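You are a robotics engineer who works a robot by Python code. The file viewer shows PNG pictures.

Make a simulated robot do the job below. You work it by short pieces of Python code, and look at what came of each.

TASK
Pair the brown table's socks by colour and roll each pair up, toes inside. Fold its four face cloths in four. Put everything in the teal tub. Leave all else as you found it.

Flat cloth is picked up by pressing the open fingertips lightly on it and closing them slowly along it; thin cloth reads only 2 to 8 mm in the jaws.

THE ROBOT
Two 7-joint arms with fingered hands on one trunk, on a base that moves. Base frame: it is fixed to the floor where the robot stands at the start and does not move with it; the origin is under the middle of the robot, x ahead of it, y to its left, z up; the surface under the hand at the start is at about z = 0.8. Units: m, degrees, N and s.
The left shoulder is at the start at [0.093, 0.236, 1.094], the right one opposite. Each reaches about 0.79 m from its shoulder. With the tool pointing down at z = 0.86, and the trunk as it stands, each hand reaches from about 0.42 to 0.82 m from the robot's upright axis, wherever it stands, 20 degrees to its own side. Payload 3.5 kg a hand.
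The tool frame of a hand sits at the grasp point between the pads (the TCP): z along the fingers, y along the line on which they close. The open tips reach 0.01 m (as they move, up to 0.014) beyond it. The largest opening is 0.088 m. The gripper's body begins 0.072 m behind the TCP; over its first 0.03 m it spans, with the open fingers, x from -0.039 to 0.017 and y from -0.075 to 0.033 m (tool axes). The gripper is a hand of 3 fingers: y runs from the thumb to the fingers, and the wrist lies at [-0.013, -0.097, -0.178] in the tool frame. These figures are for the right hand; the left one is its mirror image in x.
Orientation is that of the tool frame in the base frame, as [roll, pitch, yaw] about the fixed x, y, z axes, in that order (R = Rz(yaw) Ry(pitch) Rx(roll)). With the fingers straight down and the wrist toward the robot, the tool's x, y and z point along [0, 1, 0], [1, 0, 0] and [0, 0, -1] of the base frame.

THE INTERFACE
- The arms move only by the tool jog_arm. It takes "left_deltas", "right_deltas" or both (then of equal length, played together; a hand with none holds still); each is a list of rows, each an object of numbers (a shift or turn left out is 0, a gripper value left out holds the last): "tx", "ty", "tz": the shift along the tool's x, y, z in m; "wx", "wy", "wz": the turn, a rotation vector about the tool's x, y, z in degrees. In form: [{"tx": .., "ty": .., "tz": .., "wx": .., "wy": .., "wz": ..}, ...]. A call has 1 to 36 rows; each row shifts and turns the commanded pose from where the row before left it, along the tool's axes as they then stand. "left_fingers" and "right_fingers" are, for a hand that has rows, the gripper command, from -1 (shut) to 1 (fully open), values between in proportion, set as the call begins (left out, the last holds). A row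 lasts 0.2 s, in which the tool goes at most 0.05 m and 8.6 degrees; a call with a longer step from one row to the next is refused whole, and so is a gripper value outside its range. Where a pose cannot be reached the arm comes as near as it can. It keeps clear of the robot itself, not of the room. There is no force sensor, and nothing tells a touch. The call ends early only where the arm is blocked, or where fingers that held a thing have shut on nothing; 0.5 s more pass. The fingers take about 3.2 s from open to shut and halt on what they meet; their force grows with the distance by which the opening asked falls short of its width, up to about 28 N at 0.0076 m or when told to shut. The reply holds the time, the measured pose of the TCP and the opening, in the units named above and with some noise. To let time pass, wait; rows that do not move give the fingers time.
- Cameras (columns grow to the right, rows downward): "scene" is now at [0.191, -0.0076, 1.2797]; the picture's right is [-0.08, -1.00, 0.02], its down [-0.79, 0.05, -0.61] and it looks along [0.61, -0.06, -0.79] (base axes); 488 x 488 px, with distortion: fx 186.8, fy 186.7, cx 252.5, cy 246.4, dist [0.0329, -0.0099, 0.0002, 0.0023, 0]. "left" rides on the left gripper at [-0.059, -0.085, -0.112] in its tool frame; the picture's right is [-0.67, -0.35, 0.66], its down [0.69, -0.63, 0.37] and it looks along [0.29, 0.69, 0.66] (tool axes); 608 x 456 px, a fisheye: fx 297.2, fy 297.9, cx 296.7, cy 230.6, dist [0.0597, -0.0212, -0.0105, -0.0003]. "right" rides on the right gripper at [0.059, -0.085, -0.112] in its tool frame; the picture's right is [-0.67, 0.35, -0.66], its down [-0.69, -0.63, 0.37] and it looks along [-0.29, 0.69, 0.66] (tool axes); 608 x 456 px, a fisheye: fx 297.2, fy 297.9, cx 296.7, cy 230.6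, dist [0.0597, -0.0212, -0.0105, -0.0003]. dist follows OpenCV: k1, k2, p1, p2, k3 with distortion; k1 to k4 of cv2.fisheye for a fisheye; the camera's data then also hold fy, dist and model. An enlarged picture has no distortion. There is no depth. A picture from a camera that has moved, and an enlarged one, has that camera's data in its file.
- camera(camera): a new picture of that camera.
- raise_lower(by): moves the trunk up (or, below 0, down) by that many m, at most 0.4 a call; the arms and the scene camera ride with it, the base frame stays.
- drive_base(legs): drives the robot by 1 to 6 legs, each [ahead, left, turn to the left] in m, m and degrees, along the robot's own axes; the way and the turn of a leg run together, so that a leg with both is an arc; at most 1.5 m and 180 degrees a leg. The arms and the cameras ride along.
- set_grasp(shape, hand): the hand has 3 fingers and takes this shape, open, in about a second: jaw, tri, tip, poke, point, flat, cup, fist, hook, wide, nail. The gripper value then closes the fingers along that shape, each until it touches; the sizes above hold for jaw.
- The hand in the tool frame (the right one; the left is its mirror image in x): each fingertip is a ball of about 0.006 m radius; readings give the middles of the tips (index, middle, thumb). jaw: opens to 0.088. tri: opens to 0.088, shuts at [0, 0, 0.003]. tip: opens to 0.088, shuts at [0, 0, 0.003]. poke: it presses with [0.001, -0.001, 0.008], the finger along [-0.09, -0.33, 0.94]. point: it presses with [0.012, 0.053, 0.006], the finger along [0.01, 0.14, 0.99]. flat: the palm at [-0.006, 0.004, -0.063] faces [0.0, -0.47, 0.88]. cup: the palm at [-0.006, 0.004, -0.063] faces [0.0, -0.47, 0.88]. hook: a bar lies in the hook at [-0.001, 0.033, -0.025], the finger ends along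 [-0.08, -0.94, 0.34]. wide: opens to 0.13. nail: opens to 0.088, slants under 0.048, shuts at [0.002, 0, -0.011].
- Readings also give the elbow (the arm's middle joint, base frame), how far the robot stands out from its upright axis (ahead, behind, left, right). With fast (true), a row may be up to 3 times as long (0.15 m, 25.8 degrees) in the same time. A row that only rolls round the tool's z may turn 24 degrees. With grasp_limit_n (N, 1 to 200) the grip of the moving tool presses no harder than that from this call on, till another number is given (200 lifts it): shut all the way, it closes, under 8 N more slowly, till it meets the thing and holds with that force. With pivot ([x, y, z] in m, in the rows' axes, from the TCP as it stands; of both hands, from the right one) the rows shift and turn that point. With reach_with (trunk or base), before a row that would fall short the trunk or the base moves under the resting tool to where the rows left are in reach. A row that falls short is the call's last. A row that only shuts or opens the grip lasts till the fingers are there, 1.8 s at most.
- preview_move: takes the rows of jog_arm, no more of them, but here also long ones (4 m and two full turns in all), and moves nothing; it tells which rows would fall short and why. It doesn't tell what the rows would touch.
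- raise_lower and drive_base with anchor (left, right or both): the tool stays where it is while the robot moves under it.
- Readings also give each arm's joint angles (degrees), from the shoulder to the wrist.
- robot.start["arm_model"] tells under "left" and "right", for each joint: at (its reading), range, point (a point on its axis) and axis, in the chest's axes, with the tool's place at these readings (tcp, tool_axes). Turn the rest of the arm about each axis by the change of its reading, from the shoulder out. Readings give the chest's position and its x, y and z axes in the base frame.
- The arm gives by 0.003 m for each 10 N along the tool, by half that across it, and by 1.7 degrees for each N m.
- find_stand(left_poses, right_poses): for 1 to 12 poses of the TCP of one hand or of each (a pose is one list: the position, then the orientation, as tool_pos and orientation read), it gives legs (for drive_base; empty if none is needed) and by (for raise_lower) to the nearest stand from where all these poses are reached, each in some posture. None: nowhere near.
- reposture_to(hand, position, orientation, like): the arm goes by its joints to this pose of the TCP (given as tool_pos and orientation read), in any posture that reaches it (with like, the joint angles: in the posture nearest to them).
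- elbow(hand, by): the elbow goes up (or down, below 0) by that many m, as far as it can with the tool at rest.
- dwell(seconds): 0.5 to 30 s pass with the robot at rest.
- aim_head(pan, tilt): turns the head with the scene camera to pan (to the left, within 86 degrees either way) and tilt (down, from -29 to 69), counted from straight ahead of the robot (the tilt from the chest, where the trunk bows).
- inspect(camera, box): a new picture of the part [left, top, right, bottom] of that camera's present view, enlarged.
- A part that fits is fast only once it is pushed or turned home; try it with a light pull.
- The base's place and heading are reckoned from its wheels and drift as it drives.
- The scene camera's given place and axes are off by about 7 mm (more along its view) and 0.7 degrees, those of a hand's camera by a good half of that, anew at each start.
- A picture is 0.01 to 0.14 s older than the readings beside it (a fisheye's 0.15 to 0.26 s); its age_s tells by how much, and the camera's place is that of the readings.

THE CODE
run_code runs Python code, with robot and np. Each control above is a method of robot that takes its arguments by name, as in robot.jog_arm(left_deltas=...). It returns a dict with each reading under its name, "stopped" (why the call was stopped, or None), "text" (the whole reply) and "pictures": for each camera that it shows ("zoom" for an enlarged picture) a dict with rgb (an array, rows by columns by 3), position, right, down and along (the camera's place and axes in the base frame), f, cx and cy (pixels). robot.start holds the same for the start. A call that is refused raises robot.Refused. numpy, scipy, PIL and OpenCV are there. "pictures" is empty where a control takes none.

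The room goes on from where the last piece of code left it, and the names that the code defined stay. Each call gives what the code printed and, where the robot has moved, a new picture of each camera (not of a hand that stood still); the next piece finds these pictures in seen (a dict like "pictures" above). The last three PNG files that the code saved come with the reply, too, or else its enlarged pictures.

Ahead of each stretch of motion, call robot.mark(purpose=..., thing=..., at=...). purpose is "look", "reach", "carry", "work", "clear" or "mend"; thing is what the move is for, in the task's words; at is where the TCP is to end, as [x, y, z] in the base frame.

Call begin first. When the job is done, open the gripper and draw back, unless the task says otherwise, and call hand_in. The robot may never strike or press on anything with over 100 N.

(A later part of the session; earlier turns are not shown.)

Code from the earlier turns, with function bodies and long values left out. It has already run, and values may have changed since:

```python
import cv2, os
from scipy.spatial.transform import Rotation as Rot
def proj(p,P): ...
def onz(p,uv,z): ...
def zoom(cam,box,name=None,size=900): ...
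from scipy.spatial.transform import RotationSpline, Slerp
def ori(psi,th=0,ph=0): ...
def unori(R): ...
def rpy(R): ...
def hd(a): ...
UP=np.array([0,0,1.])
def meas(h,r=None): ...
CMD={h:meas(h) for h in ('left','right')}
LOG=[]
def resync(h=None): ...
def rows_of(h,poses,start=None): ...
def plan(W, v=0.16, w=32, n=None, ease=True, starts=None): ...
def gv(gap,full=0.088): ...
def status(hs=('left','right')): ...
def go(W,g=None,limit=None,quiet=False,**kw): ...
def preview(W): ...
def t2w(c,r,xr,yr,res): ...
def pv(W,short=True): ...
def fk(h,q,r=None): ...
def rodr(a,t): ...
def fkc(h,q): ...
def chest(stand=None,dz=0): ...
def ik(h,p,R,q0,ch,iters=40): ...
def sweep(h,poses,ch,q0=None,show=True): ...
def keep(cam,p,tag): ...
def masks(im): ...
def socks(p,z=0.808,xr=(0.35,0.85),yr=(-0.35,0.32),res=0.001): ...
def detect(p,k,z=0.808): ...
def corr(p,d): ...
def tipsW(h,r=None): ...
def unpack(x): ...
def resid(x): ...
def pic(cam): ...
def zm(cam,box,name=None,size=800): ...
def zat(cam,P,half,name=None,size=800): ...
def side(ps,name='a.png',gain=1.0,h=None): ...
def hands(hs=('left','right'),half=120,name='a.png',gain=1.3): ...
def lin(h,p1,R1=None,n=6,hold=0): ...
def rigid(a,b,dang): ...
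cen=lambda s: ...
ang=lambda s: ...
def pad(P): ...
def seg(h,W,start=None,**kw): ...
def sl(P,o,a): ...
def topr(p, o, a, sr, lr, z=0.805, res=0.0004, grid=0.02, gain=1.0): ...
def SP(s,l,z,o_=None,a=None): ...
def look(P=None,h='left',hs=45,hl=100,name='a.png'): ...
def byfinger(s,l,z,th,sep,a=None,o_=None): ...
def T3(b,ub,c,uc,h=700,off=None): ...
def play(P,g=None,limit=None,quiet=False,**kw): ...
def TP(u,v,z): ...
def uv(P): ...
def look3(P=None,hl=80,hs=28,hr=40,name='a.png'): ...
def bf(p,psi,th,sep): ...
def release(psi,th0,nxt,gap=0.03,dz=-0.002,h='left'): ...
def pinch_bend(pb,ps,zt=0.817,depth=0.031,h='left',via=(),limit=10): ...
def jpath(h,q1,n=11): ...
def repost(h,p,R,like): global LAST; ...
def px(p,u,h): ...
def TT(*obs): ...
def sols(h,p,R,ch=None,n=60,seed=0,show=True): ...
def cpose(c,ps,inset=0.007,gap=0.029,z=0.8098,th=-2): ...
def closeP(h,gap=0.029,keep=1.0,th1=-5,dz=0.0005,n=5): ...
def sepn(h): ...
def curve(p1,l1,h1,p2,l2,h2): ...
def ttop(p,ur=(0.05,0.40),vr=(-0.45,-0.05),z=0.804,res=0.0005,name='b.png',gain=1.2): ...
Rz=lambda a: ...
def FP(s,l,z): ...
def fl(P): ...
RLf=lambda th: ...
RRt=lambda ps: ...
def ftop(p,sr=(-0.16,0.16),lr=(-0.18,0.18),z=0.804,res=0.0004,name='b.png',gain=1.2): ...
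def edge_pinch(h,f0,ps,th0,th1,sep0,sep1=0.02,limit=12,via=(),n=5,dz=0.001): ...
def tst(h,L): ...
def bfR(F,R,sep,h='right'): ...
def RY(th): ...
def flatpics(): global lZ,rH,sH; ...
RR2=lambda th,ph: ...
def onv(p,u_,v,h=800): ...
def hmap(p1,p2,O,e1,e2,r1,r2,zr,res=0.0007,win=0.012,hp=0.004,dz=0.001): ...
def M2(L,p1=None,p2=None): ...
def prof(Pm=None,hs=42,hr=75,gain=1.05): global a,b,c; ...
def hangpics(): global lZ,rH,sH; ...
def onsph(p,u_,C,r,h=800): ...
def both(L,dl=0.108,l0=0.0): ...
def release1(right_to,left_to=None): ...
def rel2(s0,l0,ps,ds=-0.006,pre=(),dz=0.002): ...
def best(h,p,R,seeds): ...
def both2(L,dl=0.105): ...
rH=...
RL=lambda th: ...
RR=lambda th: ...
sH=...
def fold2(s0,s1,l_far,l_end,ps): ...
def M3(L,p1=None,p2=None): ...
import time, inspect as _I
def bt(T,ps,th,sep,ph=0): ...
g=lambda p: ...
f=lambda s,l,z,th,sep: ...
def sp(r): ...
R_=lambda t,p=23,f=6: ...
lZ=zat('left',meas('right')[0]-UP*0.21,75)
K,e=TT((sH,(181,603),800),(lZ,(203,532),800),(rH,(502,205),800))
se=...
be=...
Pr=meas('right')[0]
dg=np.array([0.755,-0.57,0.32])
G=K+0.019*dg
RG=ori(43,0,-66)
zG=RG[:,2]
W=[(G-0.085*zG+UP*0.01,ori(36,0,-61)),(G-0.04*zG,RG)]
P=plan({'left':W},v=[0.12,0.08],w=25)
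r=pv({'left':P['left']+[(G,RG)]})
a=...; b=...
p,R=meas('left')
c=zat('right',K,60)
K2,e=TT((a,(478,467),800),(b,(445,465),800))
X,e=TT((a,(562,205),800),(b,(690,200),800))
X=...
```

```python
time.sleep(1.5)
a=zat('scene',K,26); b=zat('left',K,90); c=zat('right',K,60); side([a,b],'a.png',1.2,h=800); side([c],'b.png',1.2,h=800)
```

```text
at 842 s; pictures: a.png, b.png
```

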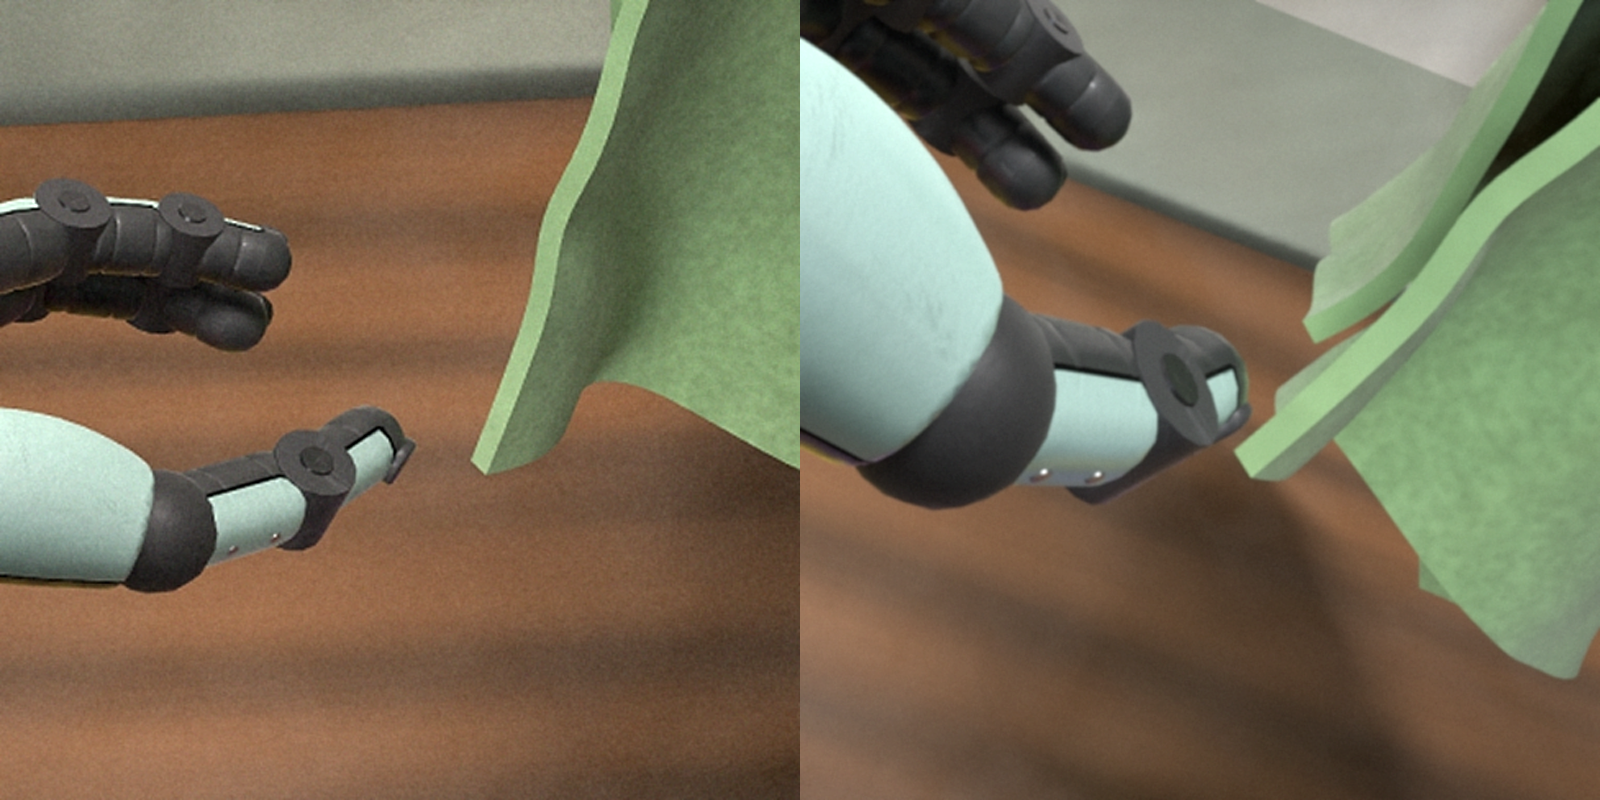

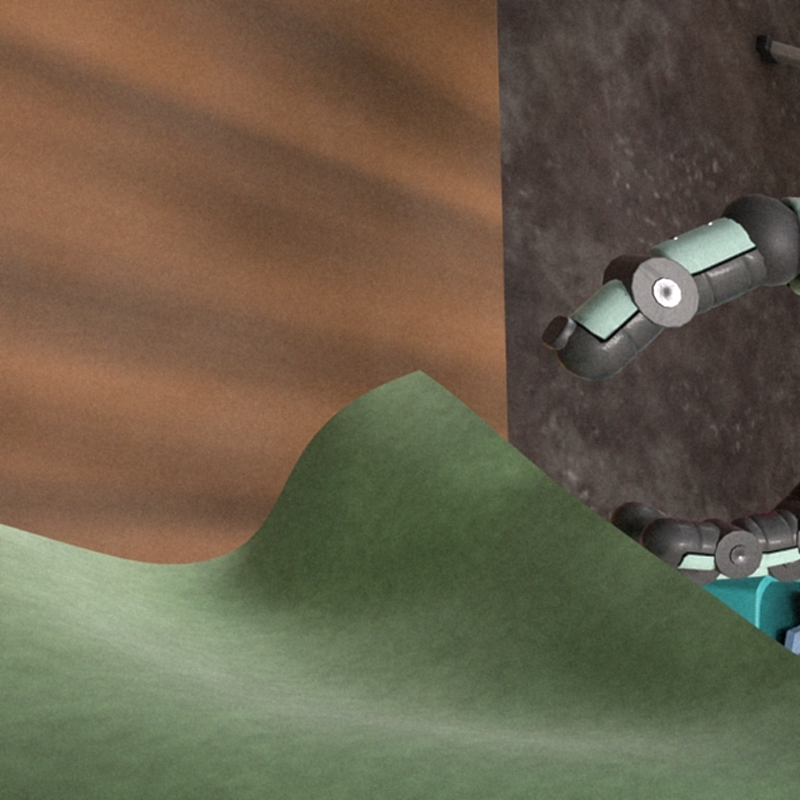

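```python
dg=np.array([0.87,-0.47,0.16]); G=K2+0.0195*dg; RG=ori(48,0,-67); zG=RG[:,2]
W=[(K2-0.016*zG+UP*0.003,ori(46,0,-66.5)),(G-0.002*zG,RG)]
P=plan({'left':W},v=0.06,w=25); r=pv(P); print(r[:200])
if r.startswith('every'):
    play(P)
    a=zat('scene',K2,22); b=zat('left',K2,90); c=zat('right',K2,55); side([a,b,c],'a.png',1.2,h=600)
```

```text
every row is in reach
left pos [0.5512 0.0834 0.9774] ypr [ 47.9   0.  -67. ] err mm [ 0.1 -0.1  0.3] deg 0.1 gap 0.0313 tips [[-0.0051, 0.0216, 0.0041], [0.0095, 0.0216, 0.0028], [0.0001, -0.0222, 0.0019]] elb [0.198, 0.329, 0.914] q [26, 23, -44, 128, 6, -83, 147]
t 843.1 stopped None
wall 4 s
at 844 s; pictures: scene, left, a.png
```

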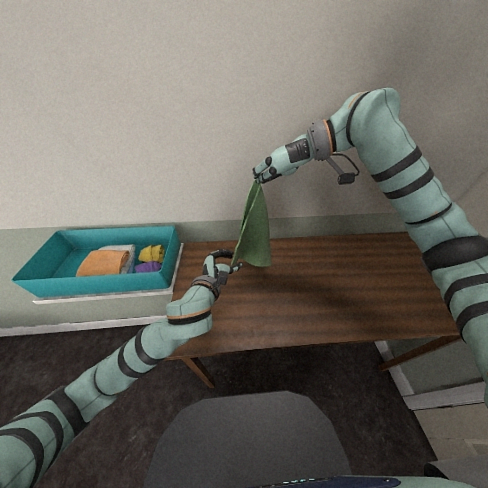

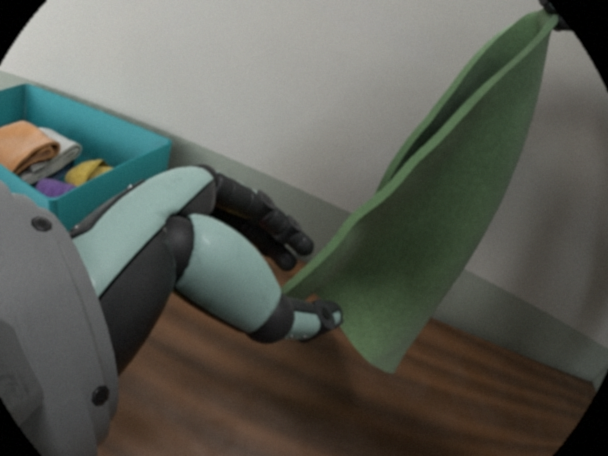

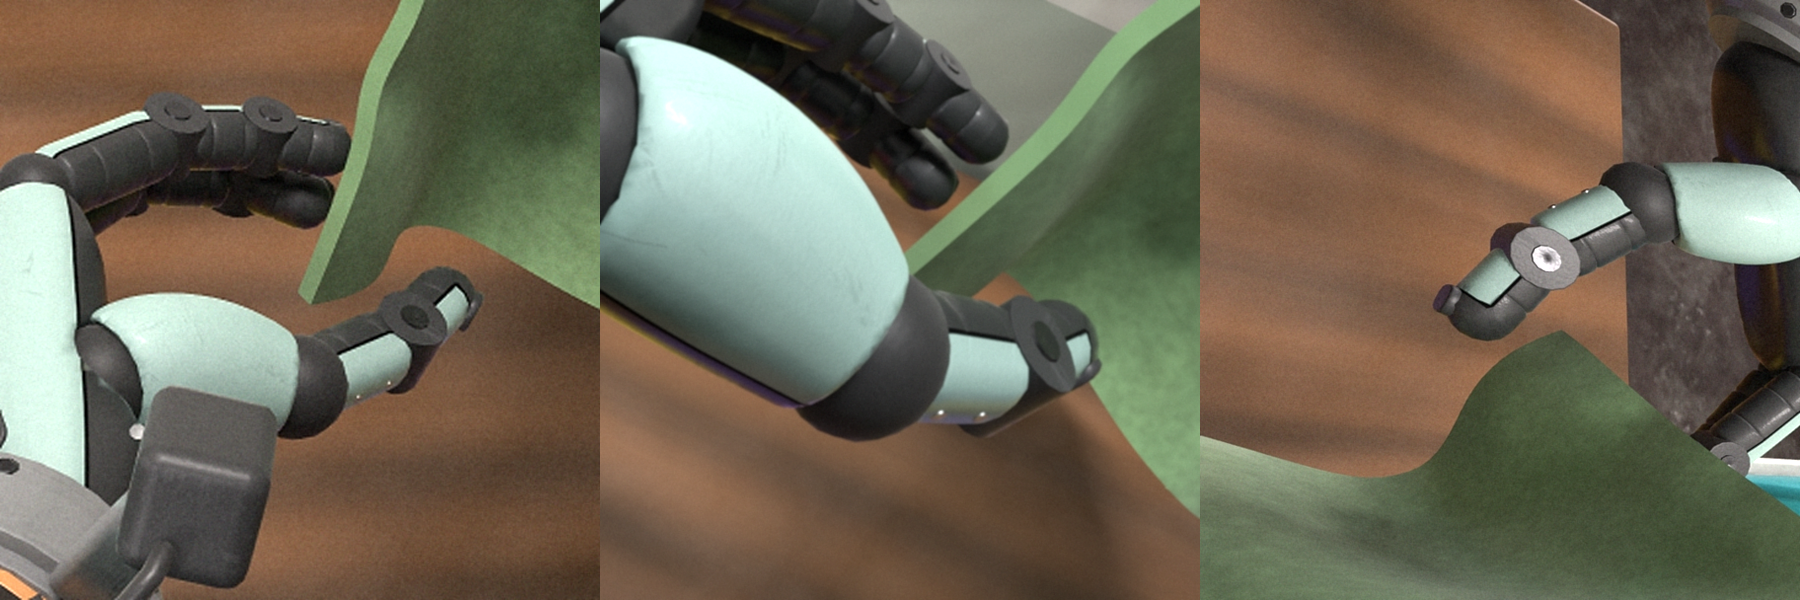

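```python
p,R=meas('left')
pts=np.array([p+R@np.array([x,0,0.003]) for x in (-0.005,0.002,0.009)])
ims=[]
for q in (a,b,c):
    im=q['rgb'].copy()
    for u in proj(q,pts): cv2.circle(im,(int(u[0]),int(u[1])),max(3,im.shape[0]//120),(255,0,0),-1)
    ims.append(im)
side(ims,'a.png',1.2,h=600)
e=curve(a,[(308*4/3,300*4/3),(350*4/3,293*4/3),(380*4/3,275*4/3),(395*4/3,240*4/3),(415*4/3,226*4/3)],800,c,[(362*4/3,331*4/3),(320*4/3,345*4/3),(280*4/3,378*4/3),(250*4/3,430*4/3),(220*4/3,468*4/3),(180*4/3,478*4/3)],800)
print(np.c_[((e[:,:3]-p)@R).round(3),e[:,3].round(4)])
```

```text
[[0.05   0.029  0.024  0.0022]
 [0.039  0.021  0.025  0.    ]
 [0.024  0.01   0.02   0.    ]
 [0.022  0.015  0.028  0.0013]
 [0.016  0.012  0.029  0.0011]]
at 844 s; pictures: a.png
```

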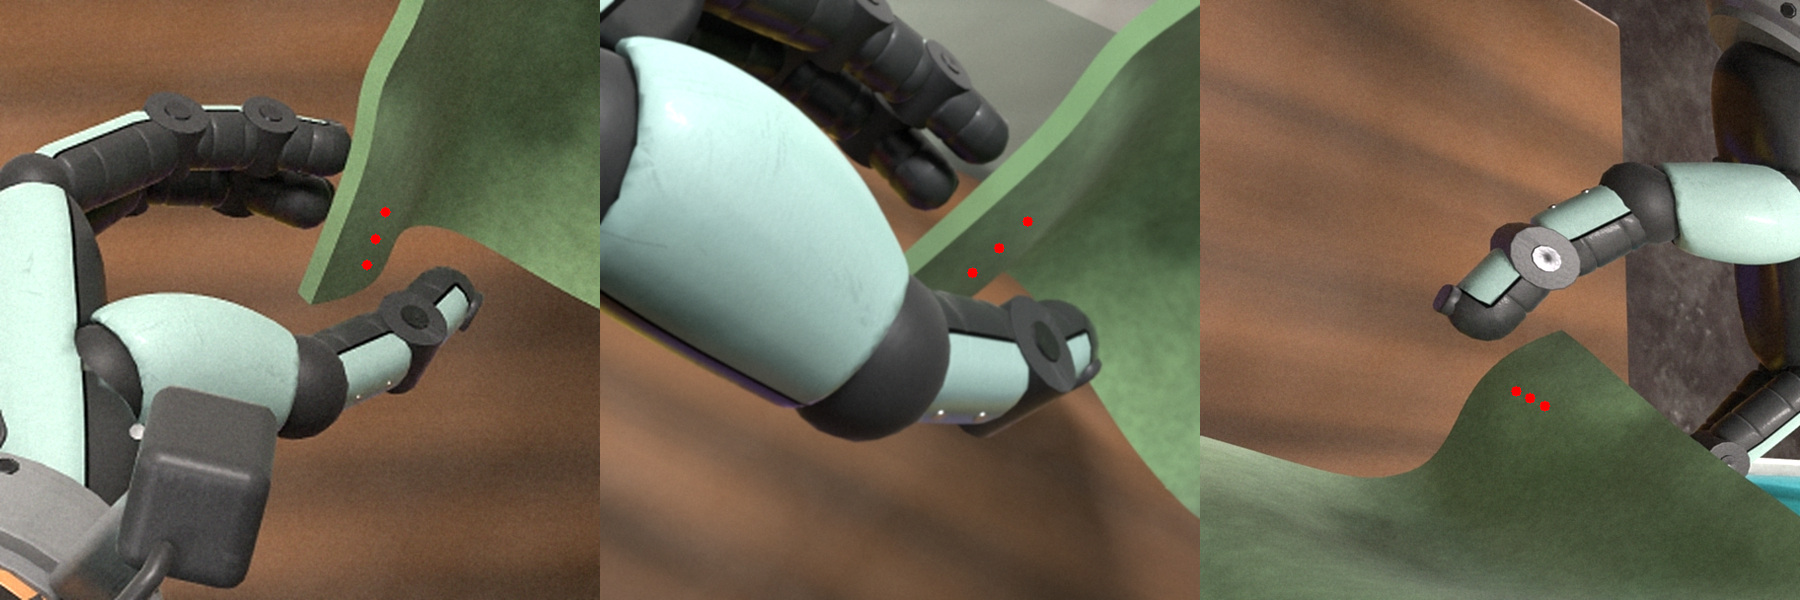

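```python
play({'left':[CMD['left']]*7},g={'left':-1},limit=12,quiet=True); print(sepn('left'),sepn('right'))
GM=-58; M=TP(0.19,-0.26,0)
RL=lambda th:RY(th)@ori(18,0,-10)
RR=lambda th:RY(th)@ori(40,0,5)
pl,Rl=CMD['left']; pr,Rr=CMD['right']; L1=FP(-0.04,-0.106,1.07); R1=FP(-0.04,0.106,1.07)
d0=(pr-pl); n0=np.linalg.norm(d0); d0/=n0; d1=(R1-L1)/0.212; om=np.arccos(d0@d1)
sl=Slerp([0,1],Rot.from_matrix(np.array([Rl,RL(0)]))); 
er0=unori(Rr); W={'left':[],'right':[]}
for u in (0.25,0.5,0.75,1.0):
    d=(np.sin((1-u)*om)*d0+np.sin(u*om)*d1)/np.sin(om); n=(1-u)*n0+u*0.212-0.012*np.sin(np.pi*u)
    m=(1-u)*(pl+pr)/2+u*(L1+R1)/2+UP*0.025*np.sin(np.pi*u)
    W['left'].append((m-d*n/2,sl(u).as_matrix()))
    W['right'].append((m+d*n/2,ori(er0[0]+(40-er0[0])*u,er0[1]*(1-u),er0[2]+(5-er0[2])*u**1.5)))
P=plan(W,v=0.1,w=28); r=pv(P); print(r[:300],len(P['left']))
if sepn('left')[0].min()>11.5 and r.startswith('every'):
    robot.mark(purpose='work',thing='green face cloth',at=[float(x) for x in R1])
    play(P); print(sepn('left'),sepn('right'))
```

```text
(array([12.9, 12.5]), 0.0) (array([12.1, 14.1]), 0.0)
every row is in reach 20
left pos [0.4801 0.1155 1.0705] ypr [ 18.1  -0.2 -10.2] err mm [0.6 0.4 0.5] deg 0.3 gap 0.0 tips [[-0.008, 0.0013, 0.0036], [0.0093, -0.0005, 0.0035], [0.0011, -0.0078, 0.0033]] elb [0.348, 0.39, 1.131] q [74, 42, -44, 134, 112, -146, 155]
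right pos [ 0.5914 -0.0651  1.0692] ypr [39.7 -0.1  4.9] err mm [-0.5 -0.4 -0.8] deg 0.3 gap 0.0 tips [[0.0023, 0.0034, 0.0041], [-0.0082, 0.0014, 0.0025], [0.0014, -0.0088, 0.0026]] elb [0.46, -0.421, 1.189] q [73, 68, -49, 121, 99, -84, 69]
t 851.8 stopped None
wall 17 s
(array([12.9, 11. ]), 0.0) (array([12.3, 14. ]), 0.0)
at 852 s; pictures: scene, right, left
```

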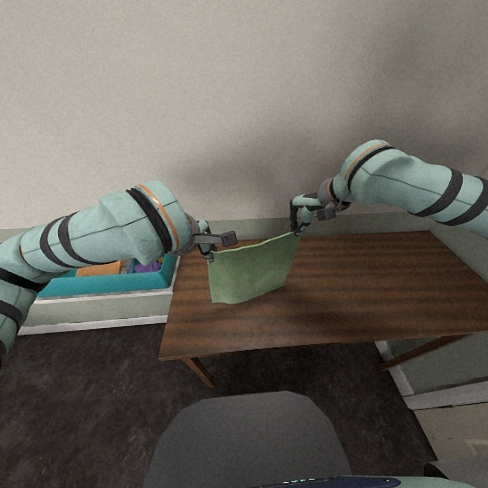

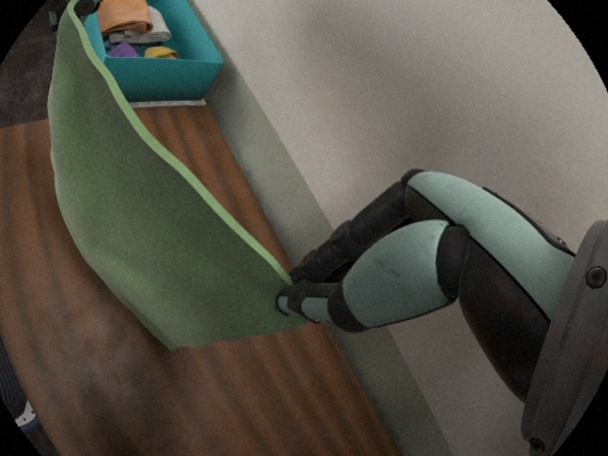

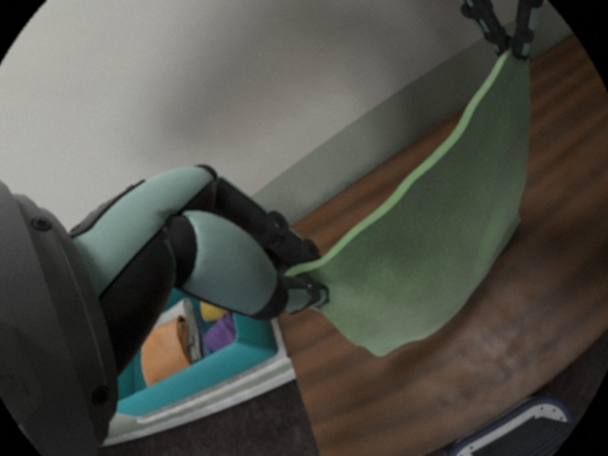

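```python
flatpics()
```

```text
at 853 s; pictures: a.png, b.png
```

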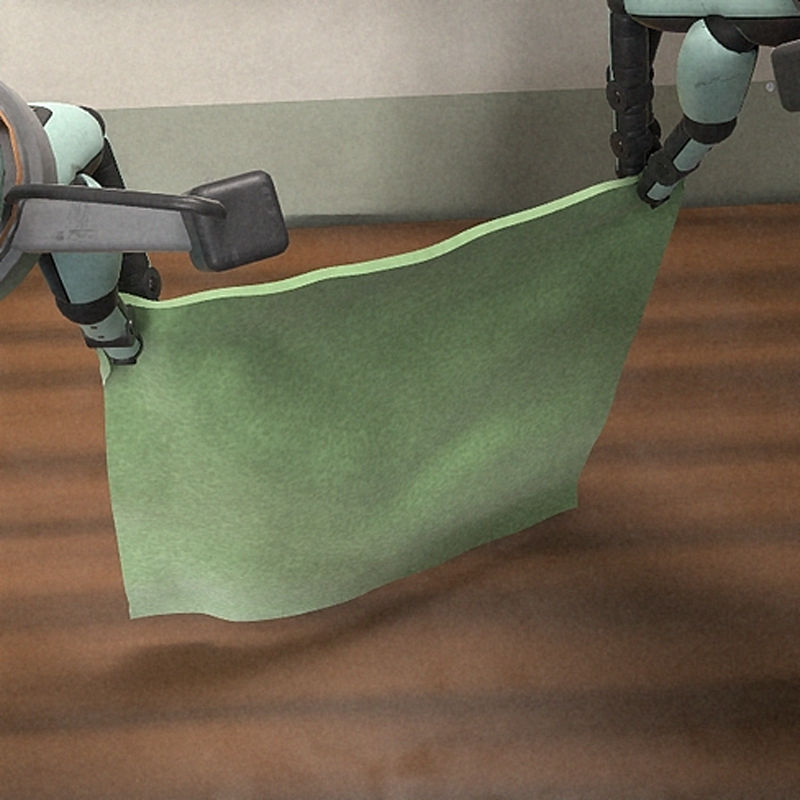

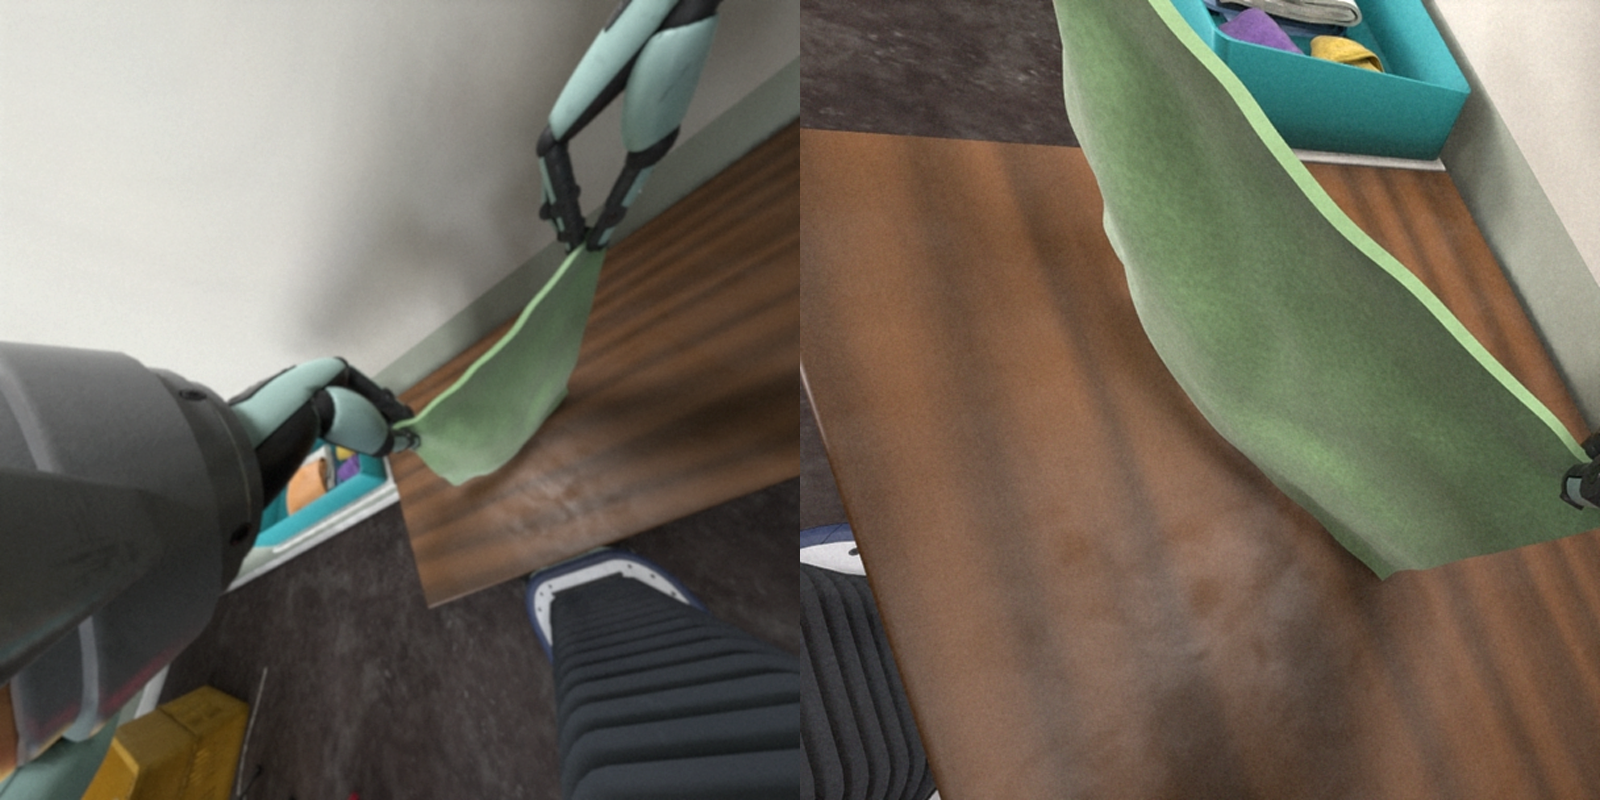

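```python
for nm,o in [('BL',((sH,(131,617),800),(lZ,(457,486),800))),('BR',((sH,(576,505),800),(lZ,(568,395),800),(rH,(586,579),800)))]:
    X,e=TT(*o); print(nm,fl(X),round(e,4))
e=curve(sH,[(200,614),(250,621),(320,607),(400,577),(480,543)],800,lZ,[(457,486),(475,477),(492,473),(520,448),(545,420),(568,395)],800); print(np.c_[fl(e[:,:3]),e[:,3].round(4)])
W=both([(-0.082,1.064,0),(-0.082,1.05,0),(-0.04,1.031,2),(0.038,0.972,5),(0.118,0.905,5)],dl=0.107)
P=plan(W,v=[0.08,0.04,0.07,0.1,0.1]); print(pv(P)[:400],len(P['left']))
```

```text
BL [[-0.0246 -0.1333  0.8459]] 0.0012
BR [[-0.0473  0.1119  0.8187]] 0.0035
[[-0.0351 -0.1008  0.8416  0.0001]
 [-0.0482 -0.0793  0.841   0.0001]
 [-0.0493 -0.0428  0.8289  0.    ]
 [-0.0533 -0.0002  0.8347  0.0003]
 [-0.0544  0.0456  0.8392  0.0001]]
every row is in reach 19
at 853 s; pictures: scene
```

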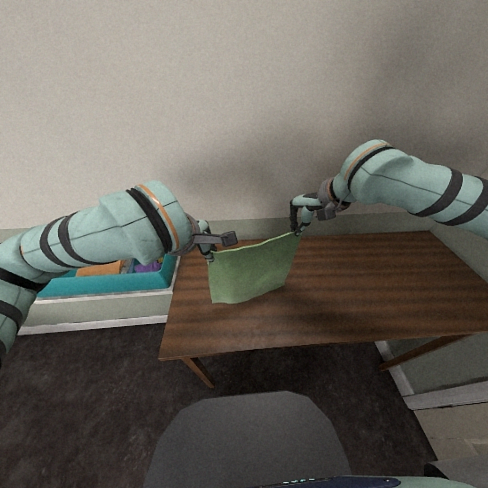

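```python
def both3(L,dl=0.107,l0=0.0):
    return {'left':[(FP(s,l0-dl,z+dz),RL(th)) for s,z,dz,th in L],'right':[(FP(s,l0+dl,z),RR(th)) for s,z,dz,th in L]}
W=both3([(-0.088,1.062,-0.008,0),(-0.088,1.043,-0.012,0),(-0.035,1.026,-0.012,2),(0.04,0.974,-0.008,5),(0.118,0.907,-0.004,5)])
P=plan(W,v=[0.08,0.04,0.07,0.1,0.1]); r=pv(P); print(r[:400],len(P['left']))
if r.startswith('every'):
    play(P); print(sepn('left'),sepn('right'))
    a=zat('scene',FP(0.0,0,0.82),62); b=zat('left',FP(-0.02,-0.05,0.81),170); c=zat('right',FP(-0.02,0.05,0.81),170)
    side([a],'a.png',1.15,h=800); ftop(a,(-0.14,0.16),(-0.18,0.18),name='b.png'); side([b,c],'c.png',1.2,h=700)
```

```text
every row is in reach 21
left pos [0.6133 0.1999 0.9035] ypr [ 17.9   4.6 -11.5] err mm [0.3 0.2 0.5] deg 0.4 gap 0.0 tips [[-0.008, 0.0013, 0.0036], [0.0093, -0.0005, 0.0035], [0.0011, -0.0078, 0.0033]] elb [0.296, 0.397, 1.033] q [53, 39, -43, 100, 65, -94, 94]
right pos [0.7259 0.018  0.9062] ypr [40.1  4.9  5.9] err mm [-0.5 -0.2 -0.8] deg 0.2 gap 0.0 tips [[0.0023, 0.0034, 0.0041], [-0.0082, 0.0014, 0.0025], [0.0014, -0.0088, 0.0026]] elb [0.499, -0.282, 1.096] q [70, 36, -56, 70, 85, -69, 39]
t 857.3 stopped None
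wall 17 s
(array([12.9, 11. ]), 0.0) (array([12.3, 14. ]), 0.0)
at 857 s; pictures: scene, right, left, a.png, b.png, c.png
```

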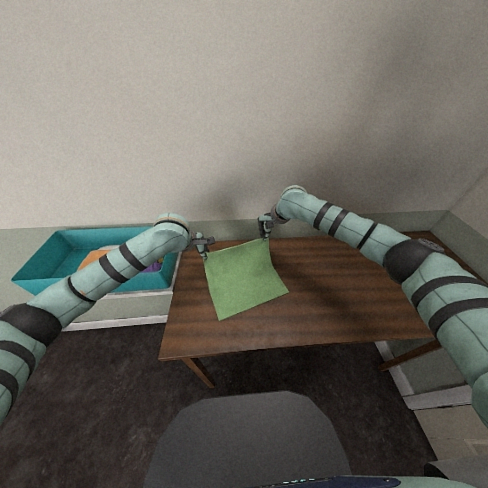

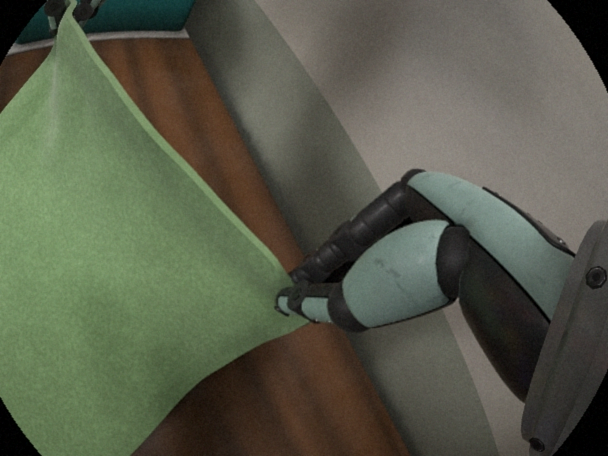

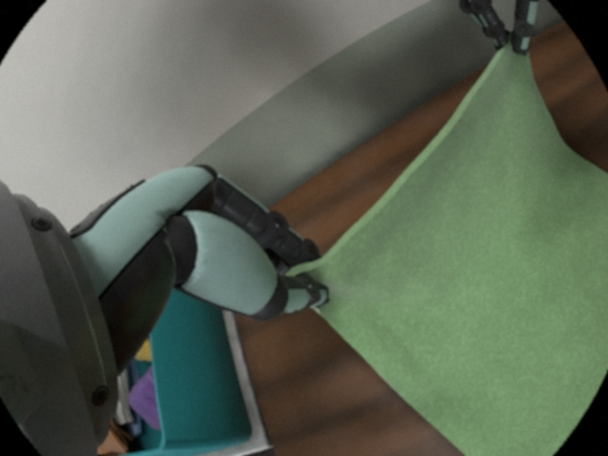

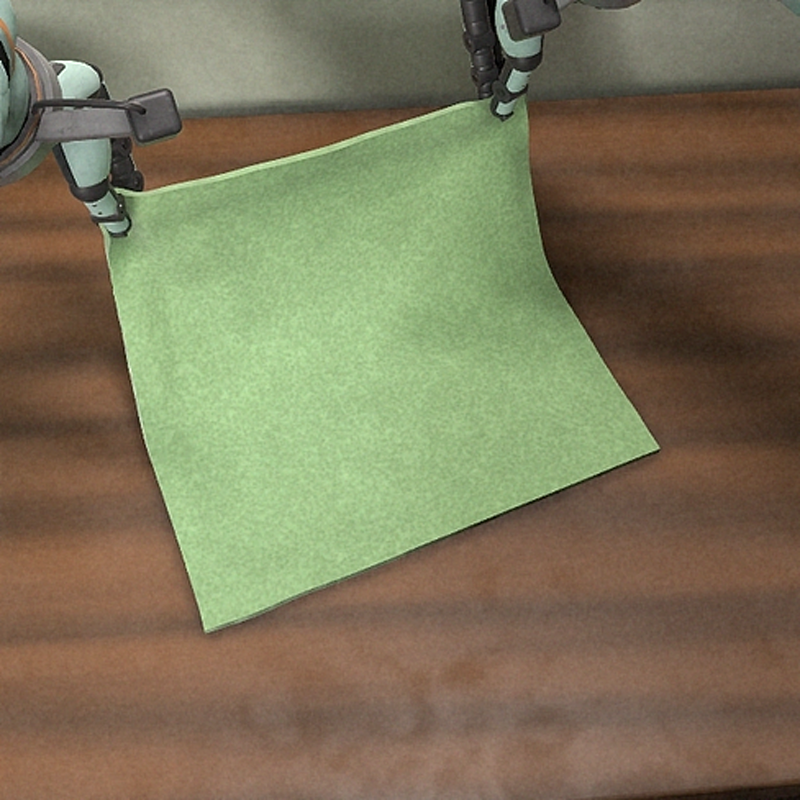

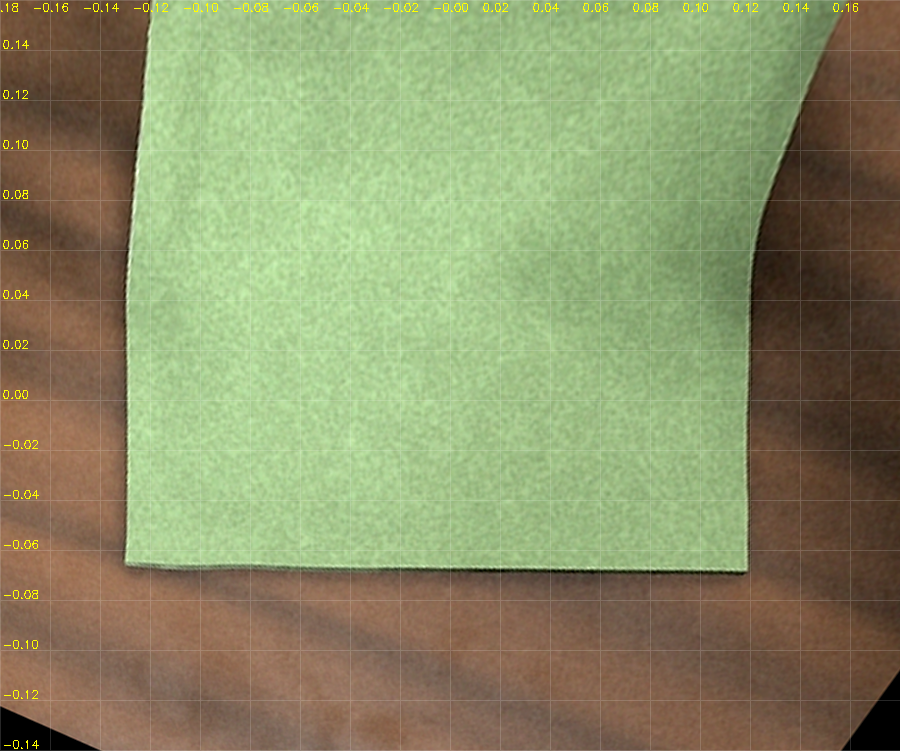

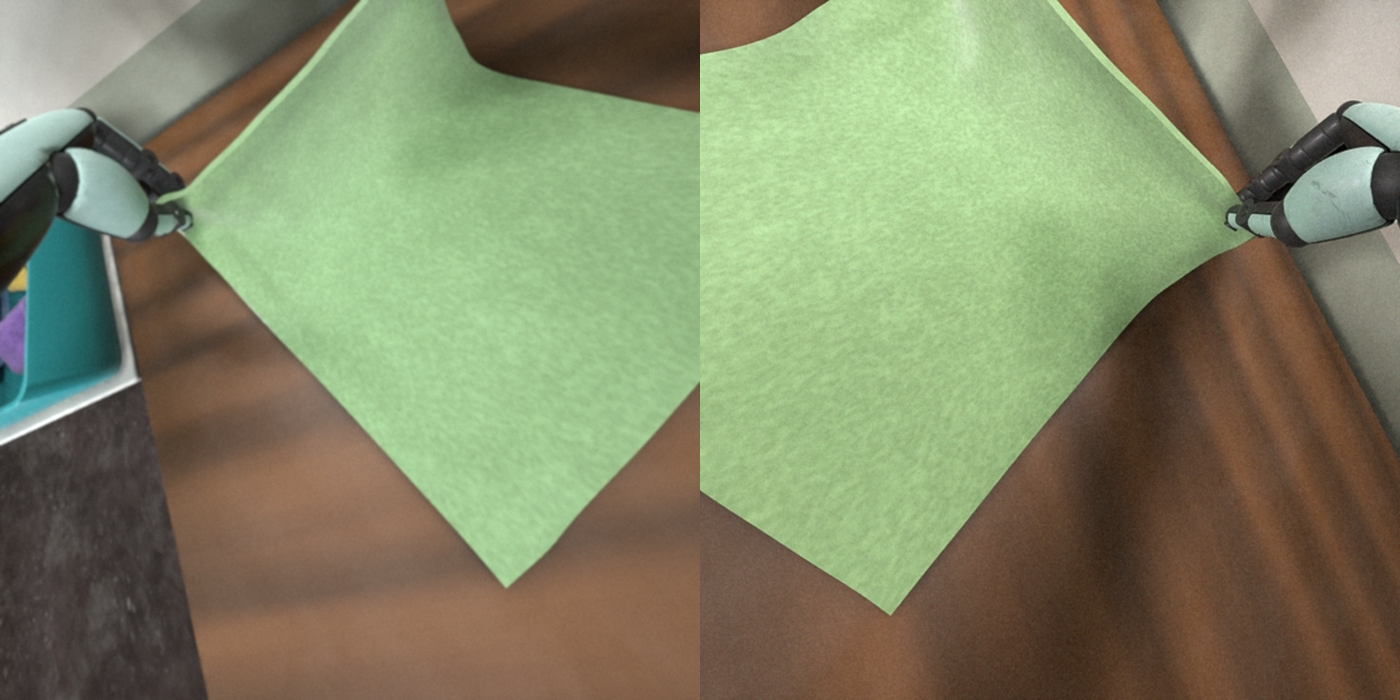

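```python
print(fl(onz(b,px(b,[(506,587)],700),0.803)),fl(onz(c,px(c,[(190,614)],700),0.803)),fl(onz(a,px(a,[(205,630),(660,449)],800),0.804)))
pl=meas('left')[0]; pr=meas('right')[0]
l1=zat('scene',pl,14); l2=zat('left',pl,60); l3=zat('right',pl,38); r1=zat('scene',pr,14); r2=zat('right',pr,60); r3=zat('left',pr,38)
side([l1,l2,l3],'a.png',1.25,h=600); side([r1,r2,r3],'b.png',1.25,h=600)
for i in (186,187): 
    r=LOG[i]; print(i,uv(meas('left',r)[0]),uv(meas('right',r)[0]))
```

```text
[[-0.067  -0.1298  0.803 ]] [[-0.0724  0.1196  0.803 ]] [[-0.0647 -0.1296  0.804 ]
 [-0.069   0.1187  0.804 ]]
186 [[ 0.265 -0.119]] [[ 0.336 -0.324]]
187 [[ 0.103 -0.166]] [[ 0.165 -0.374]]
at 857 s; pictures: a.png, b.png
```

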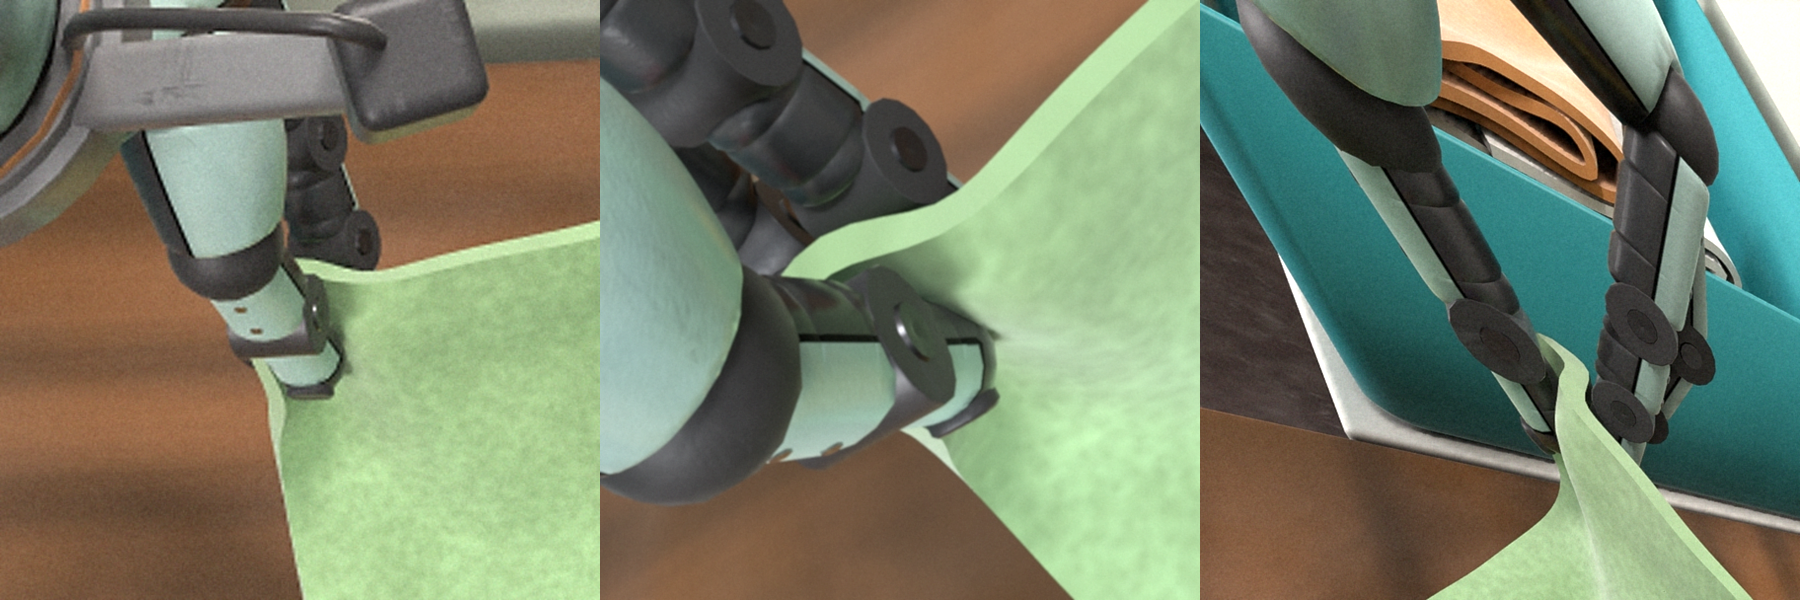

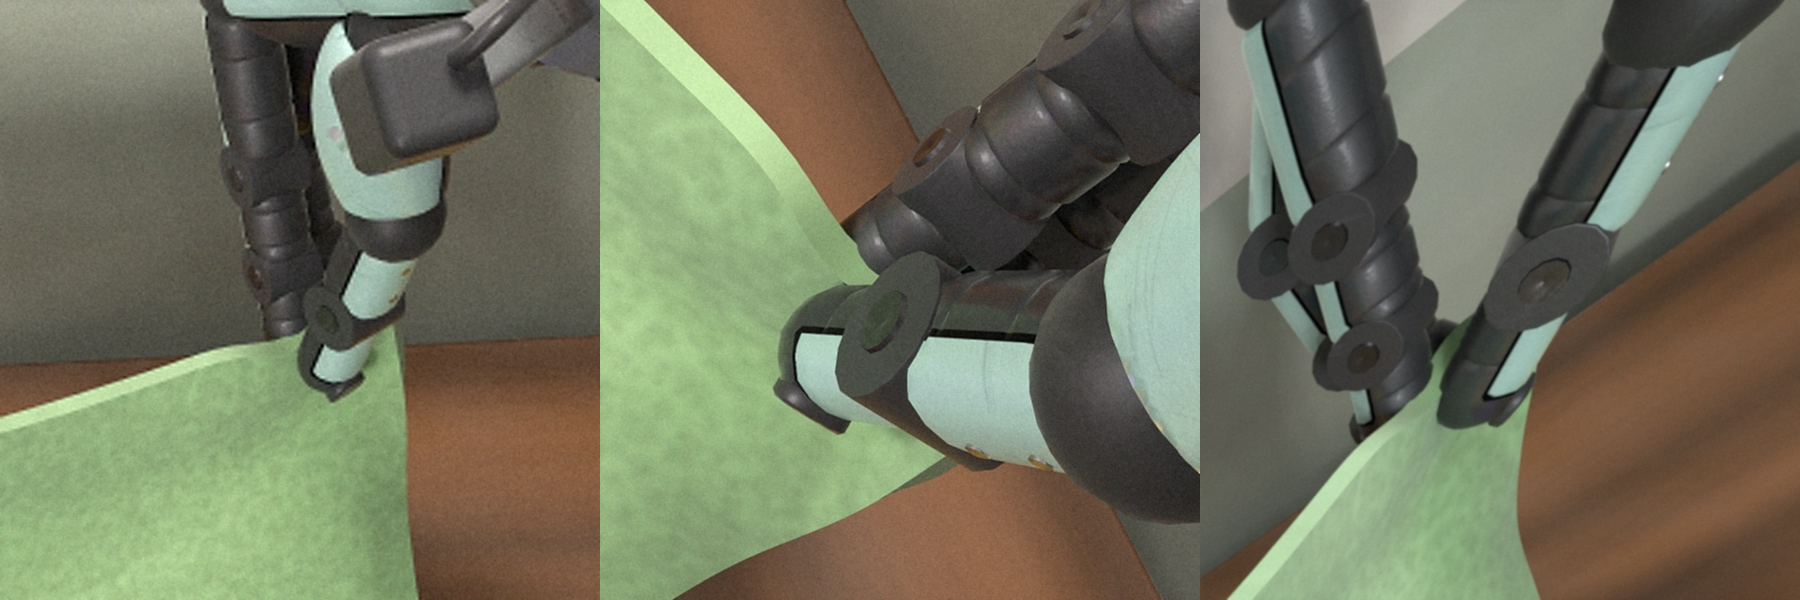

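```python
M=FP(0,-0.0055,0); GM=-58.9
print(fl(np.array([CMD['left'][0],CMD['right'][0]])))
L=[(0.075,0.901,-2),(0.03,0.887,-10),(-0.012,0.863,-17),(-0.037,0.84,-22),(-0.045,0.8245,-23)]
W={'left':[(FP(s,-0.1015-0.007*min(1,(k+1)/3),z),RL(th)) for k,(s,z,th) in enumerate(L)],
   'right':[(FP(s-0.010*(k+1)/5,0.1125-0.007*min(1,(k+1)/3),z+0.003*(4-k)/4),RR(th)) for k,(s,z,th) in enumerate(L)]}
P=plan(W,v=[0.09,0.09,0.08,0.06,0.04],w=22); r=pv(P); print(r[:300],len(P['left']))
if r.startswith('every'):
    robot.mark(purpose='work',thing='green face cloth',at=[float(x) for x in W['right'][-1][0]])
    play(P); print(sepn('left'),sepn('right'))
    a=zat('scene',FP(-0.01,0,0.82),58); b=zat('left',FP(-0.05,-0.05,0.81),170); c=zat('right',FP(-0.05,0.05,0.81),170)
    ftop(a,(-0.14,0.12),(-0.18,0.18),z=0.81,name='b.png'); side([b,c],'c.png',1.2,h=700)
```

```text
[[ 0.1164 -0.1033  0.903 ]
 [ 0.1198  0.1106  0.907 ]]
every row is in reach 15
left pos [0.4727 0.1203 0.8253] ypr [ 17.2 -22.3  -5. ] err mm [ 0.6 -0.4  0.8] deg 0.4 gap 0.0 tips [[-0.008, 0.0013, 0.0036], [0.0093, -0.0005, 0.0035], [0.0011, -0.0078, 0.0033]] elb [0.209, 0.368, 0.94] q [32, 33, -70, 123, 10, -108, 121]
right pos [ 0.5724 -0.0676  0.8238] ypr [ 40.5 -22.4   1.2] err mm [-1.7  0.1 -0.7] deg 0.4 gap 0.0 tips [[0.0018, 0.0039, 0.0044], [-0.0079, 0.002, 0.0029], [0.0027, -0.0083, 0.003]] elb [0.344, -0.442, 0.986] q [23, 52, -47, 118, 17, -45, 62]
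t 860.8 stopped None
wall 16 s
(array([12.9, 11. ]), 0.0) (array([12.3, 14.8]), 0.0)
at 861 s; pictures: scene, right, left, b.png, c.png
```

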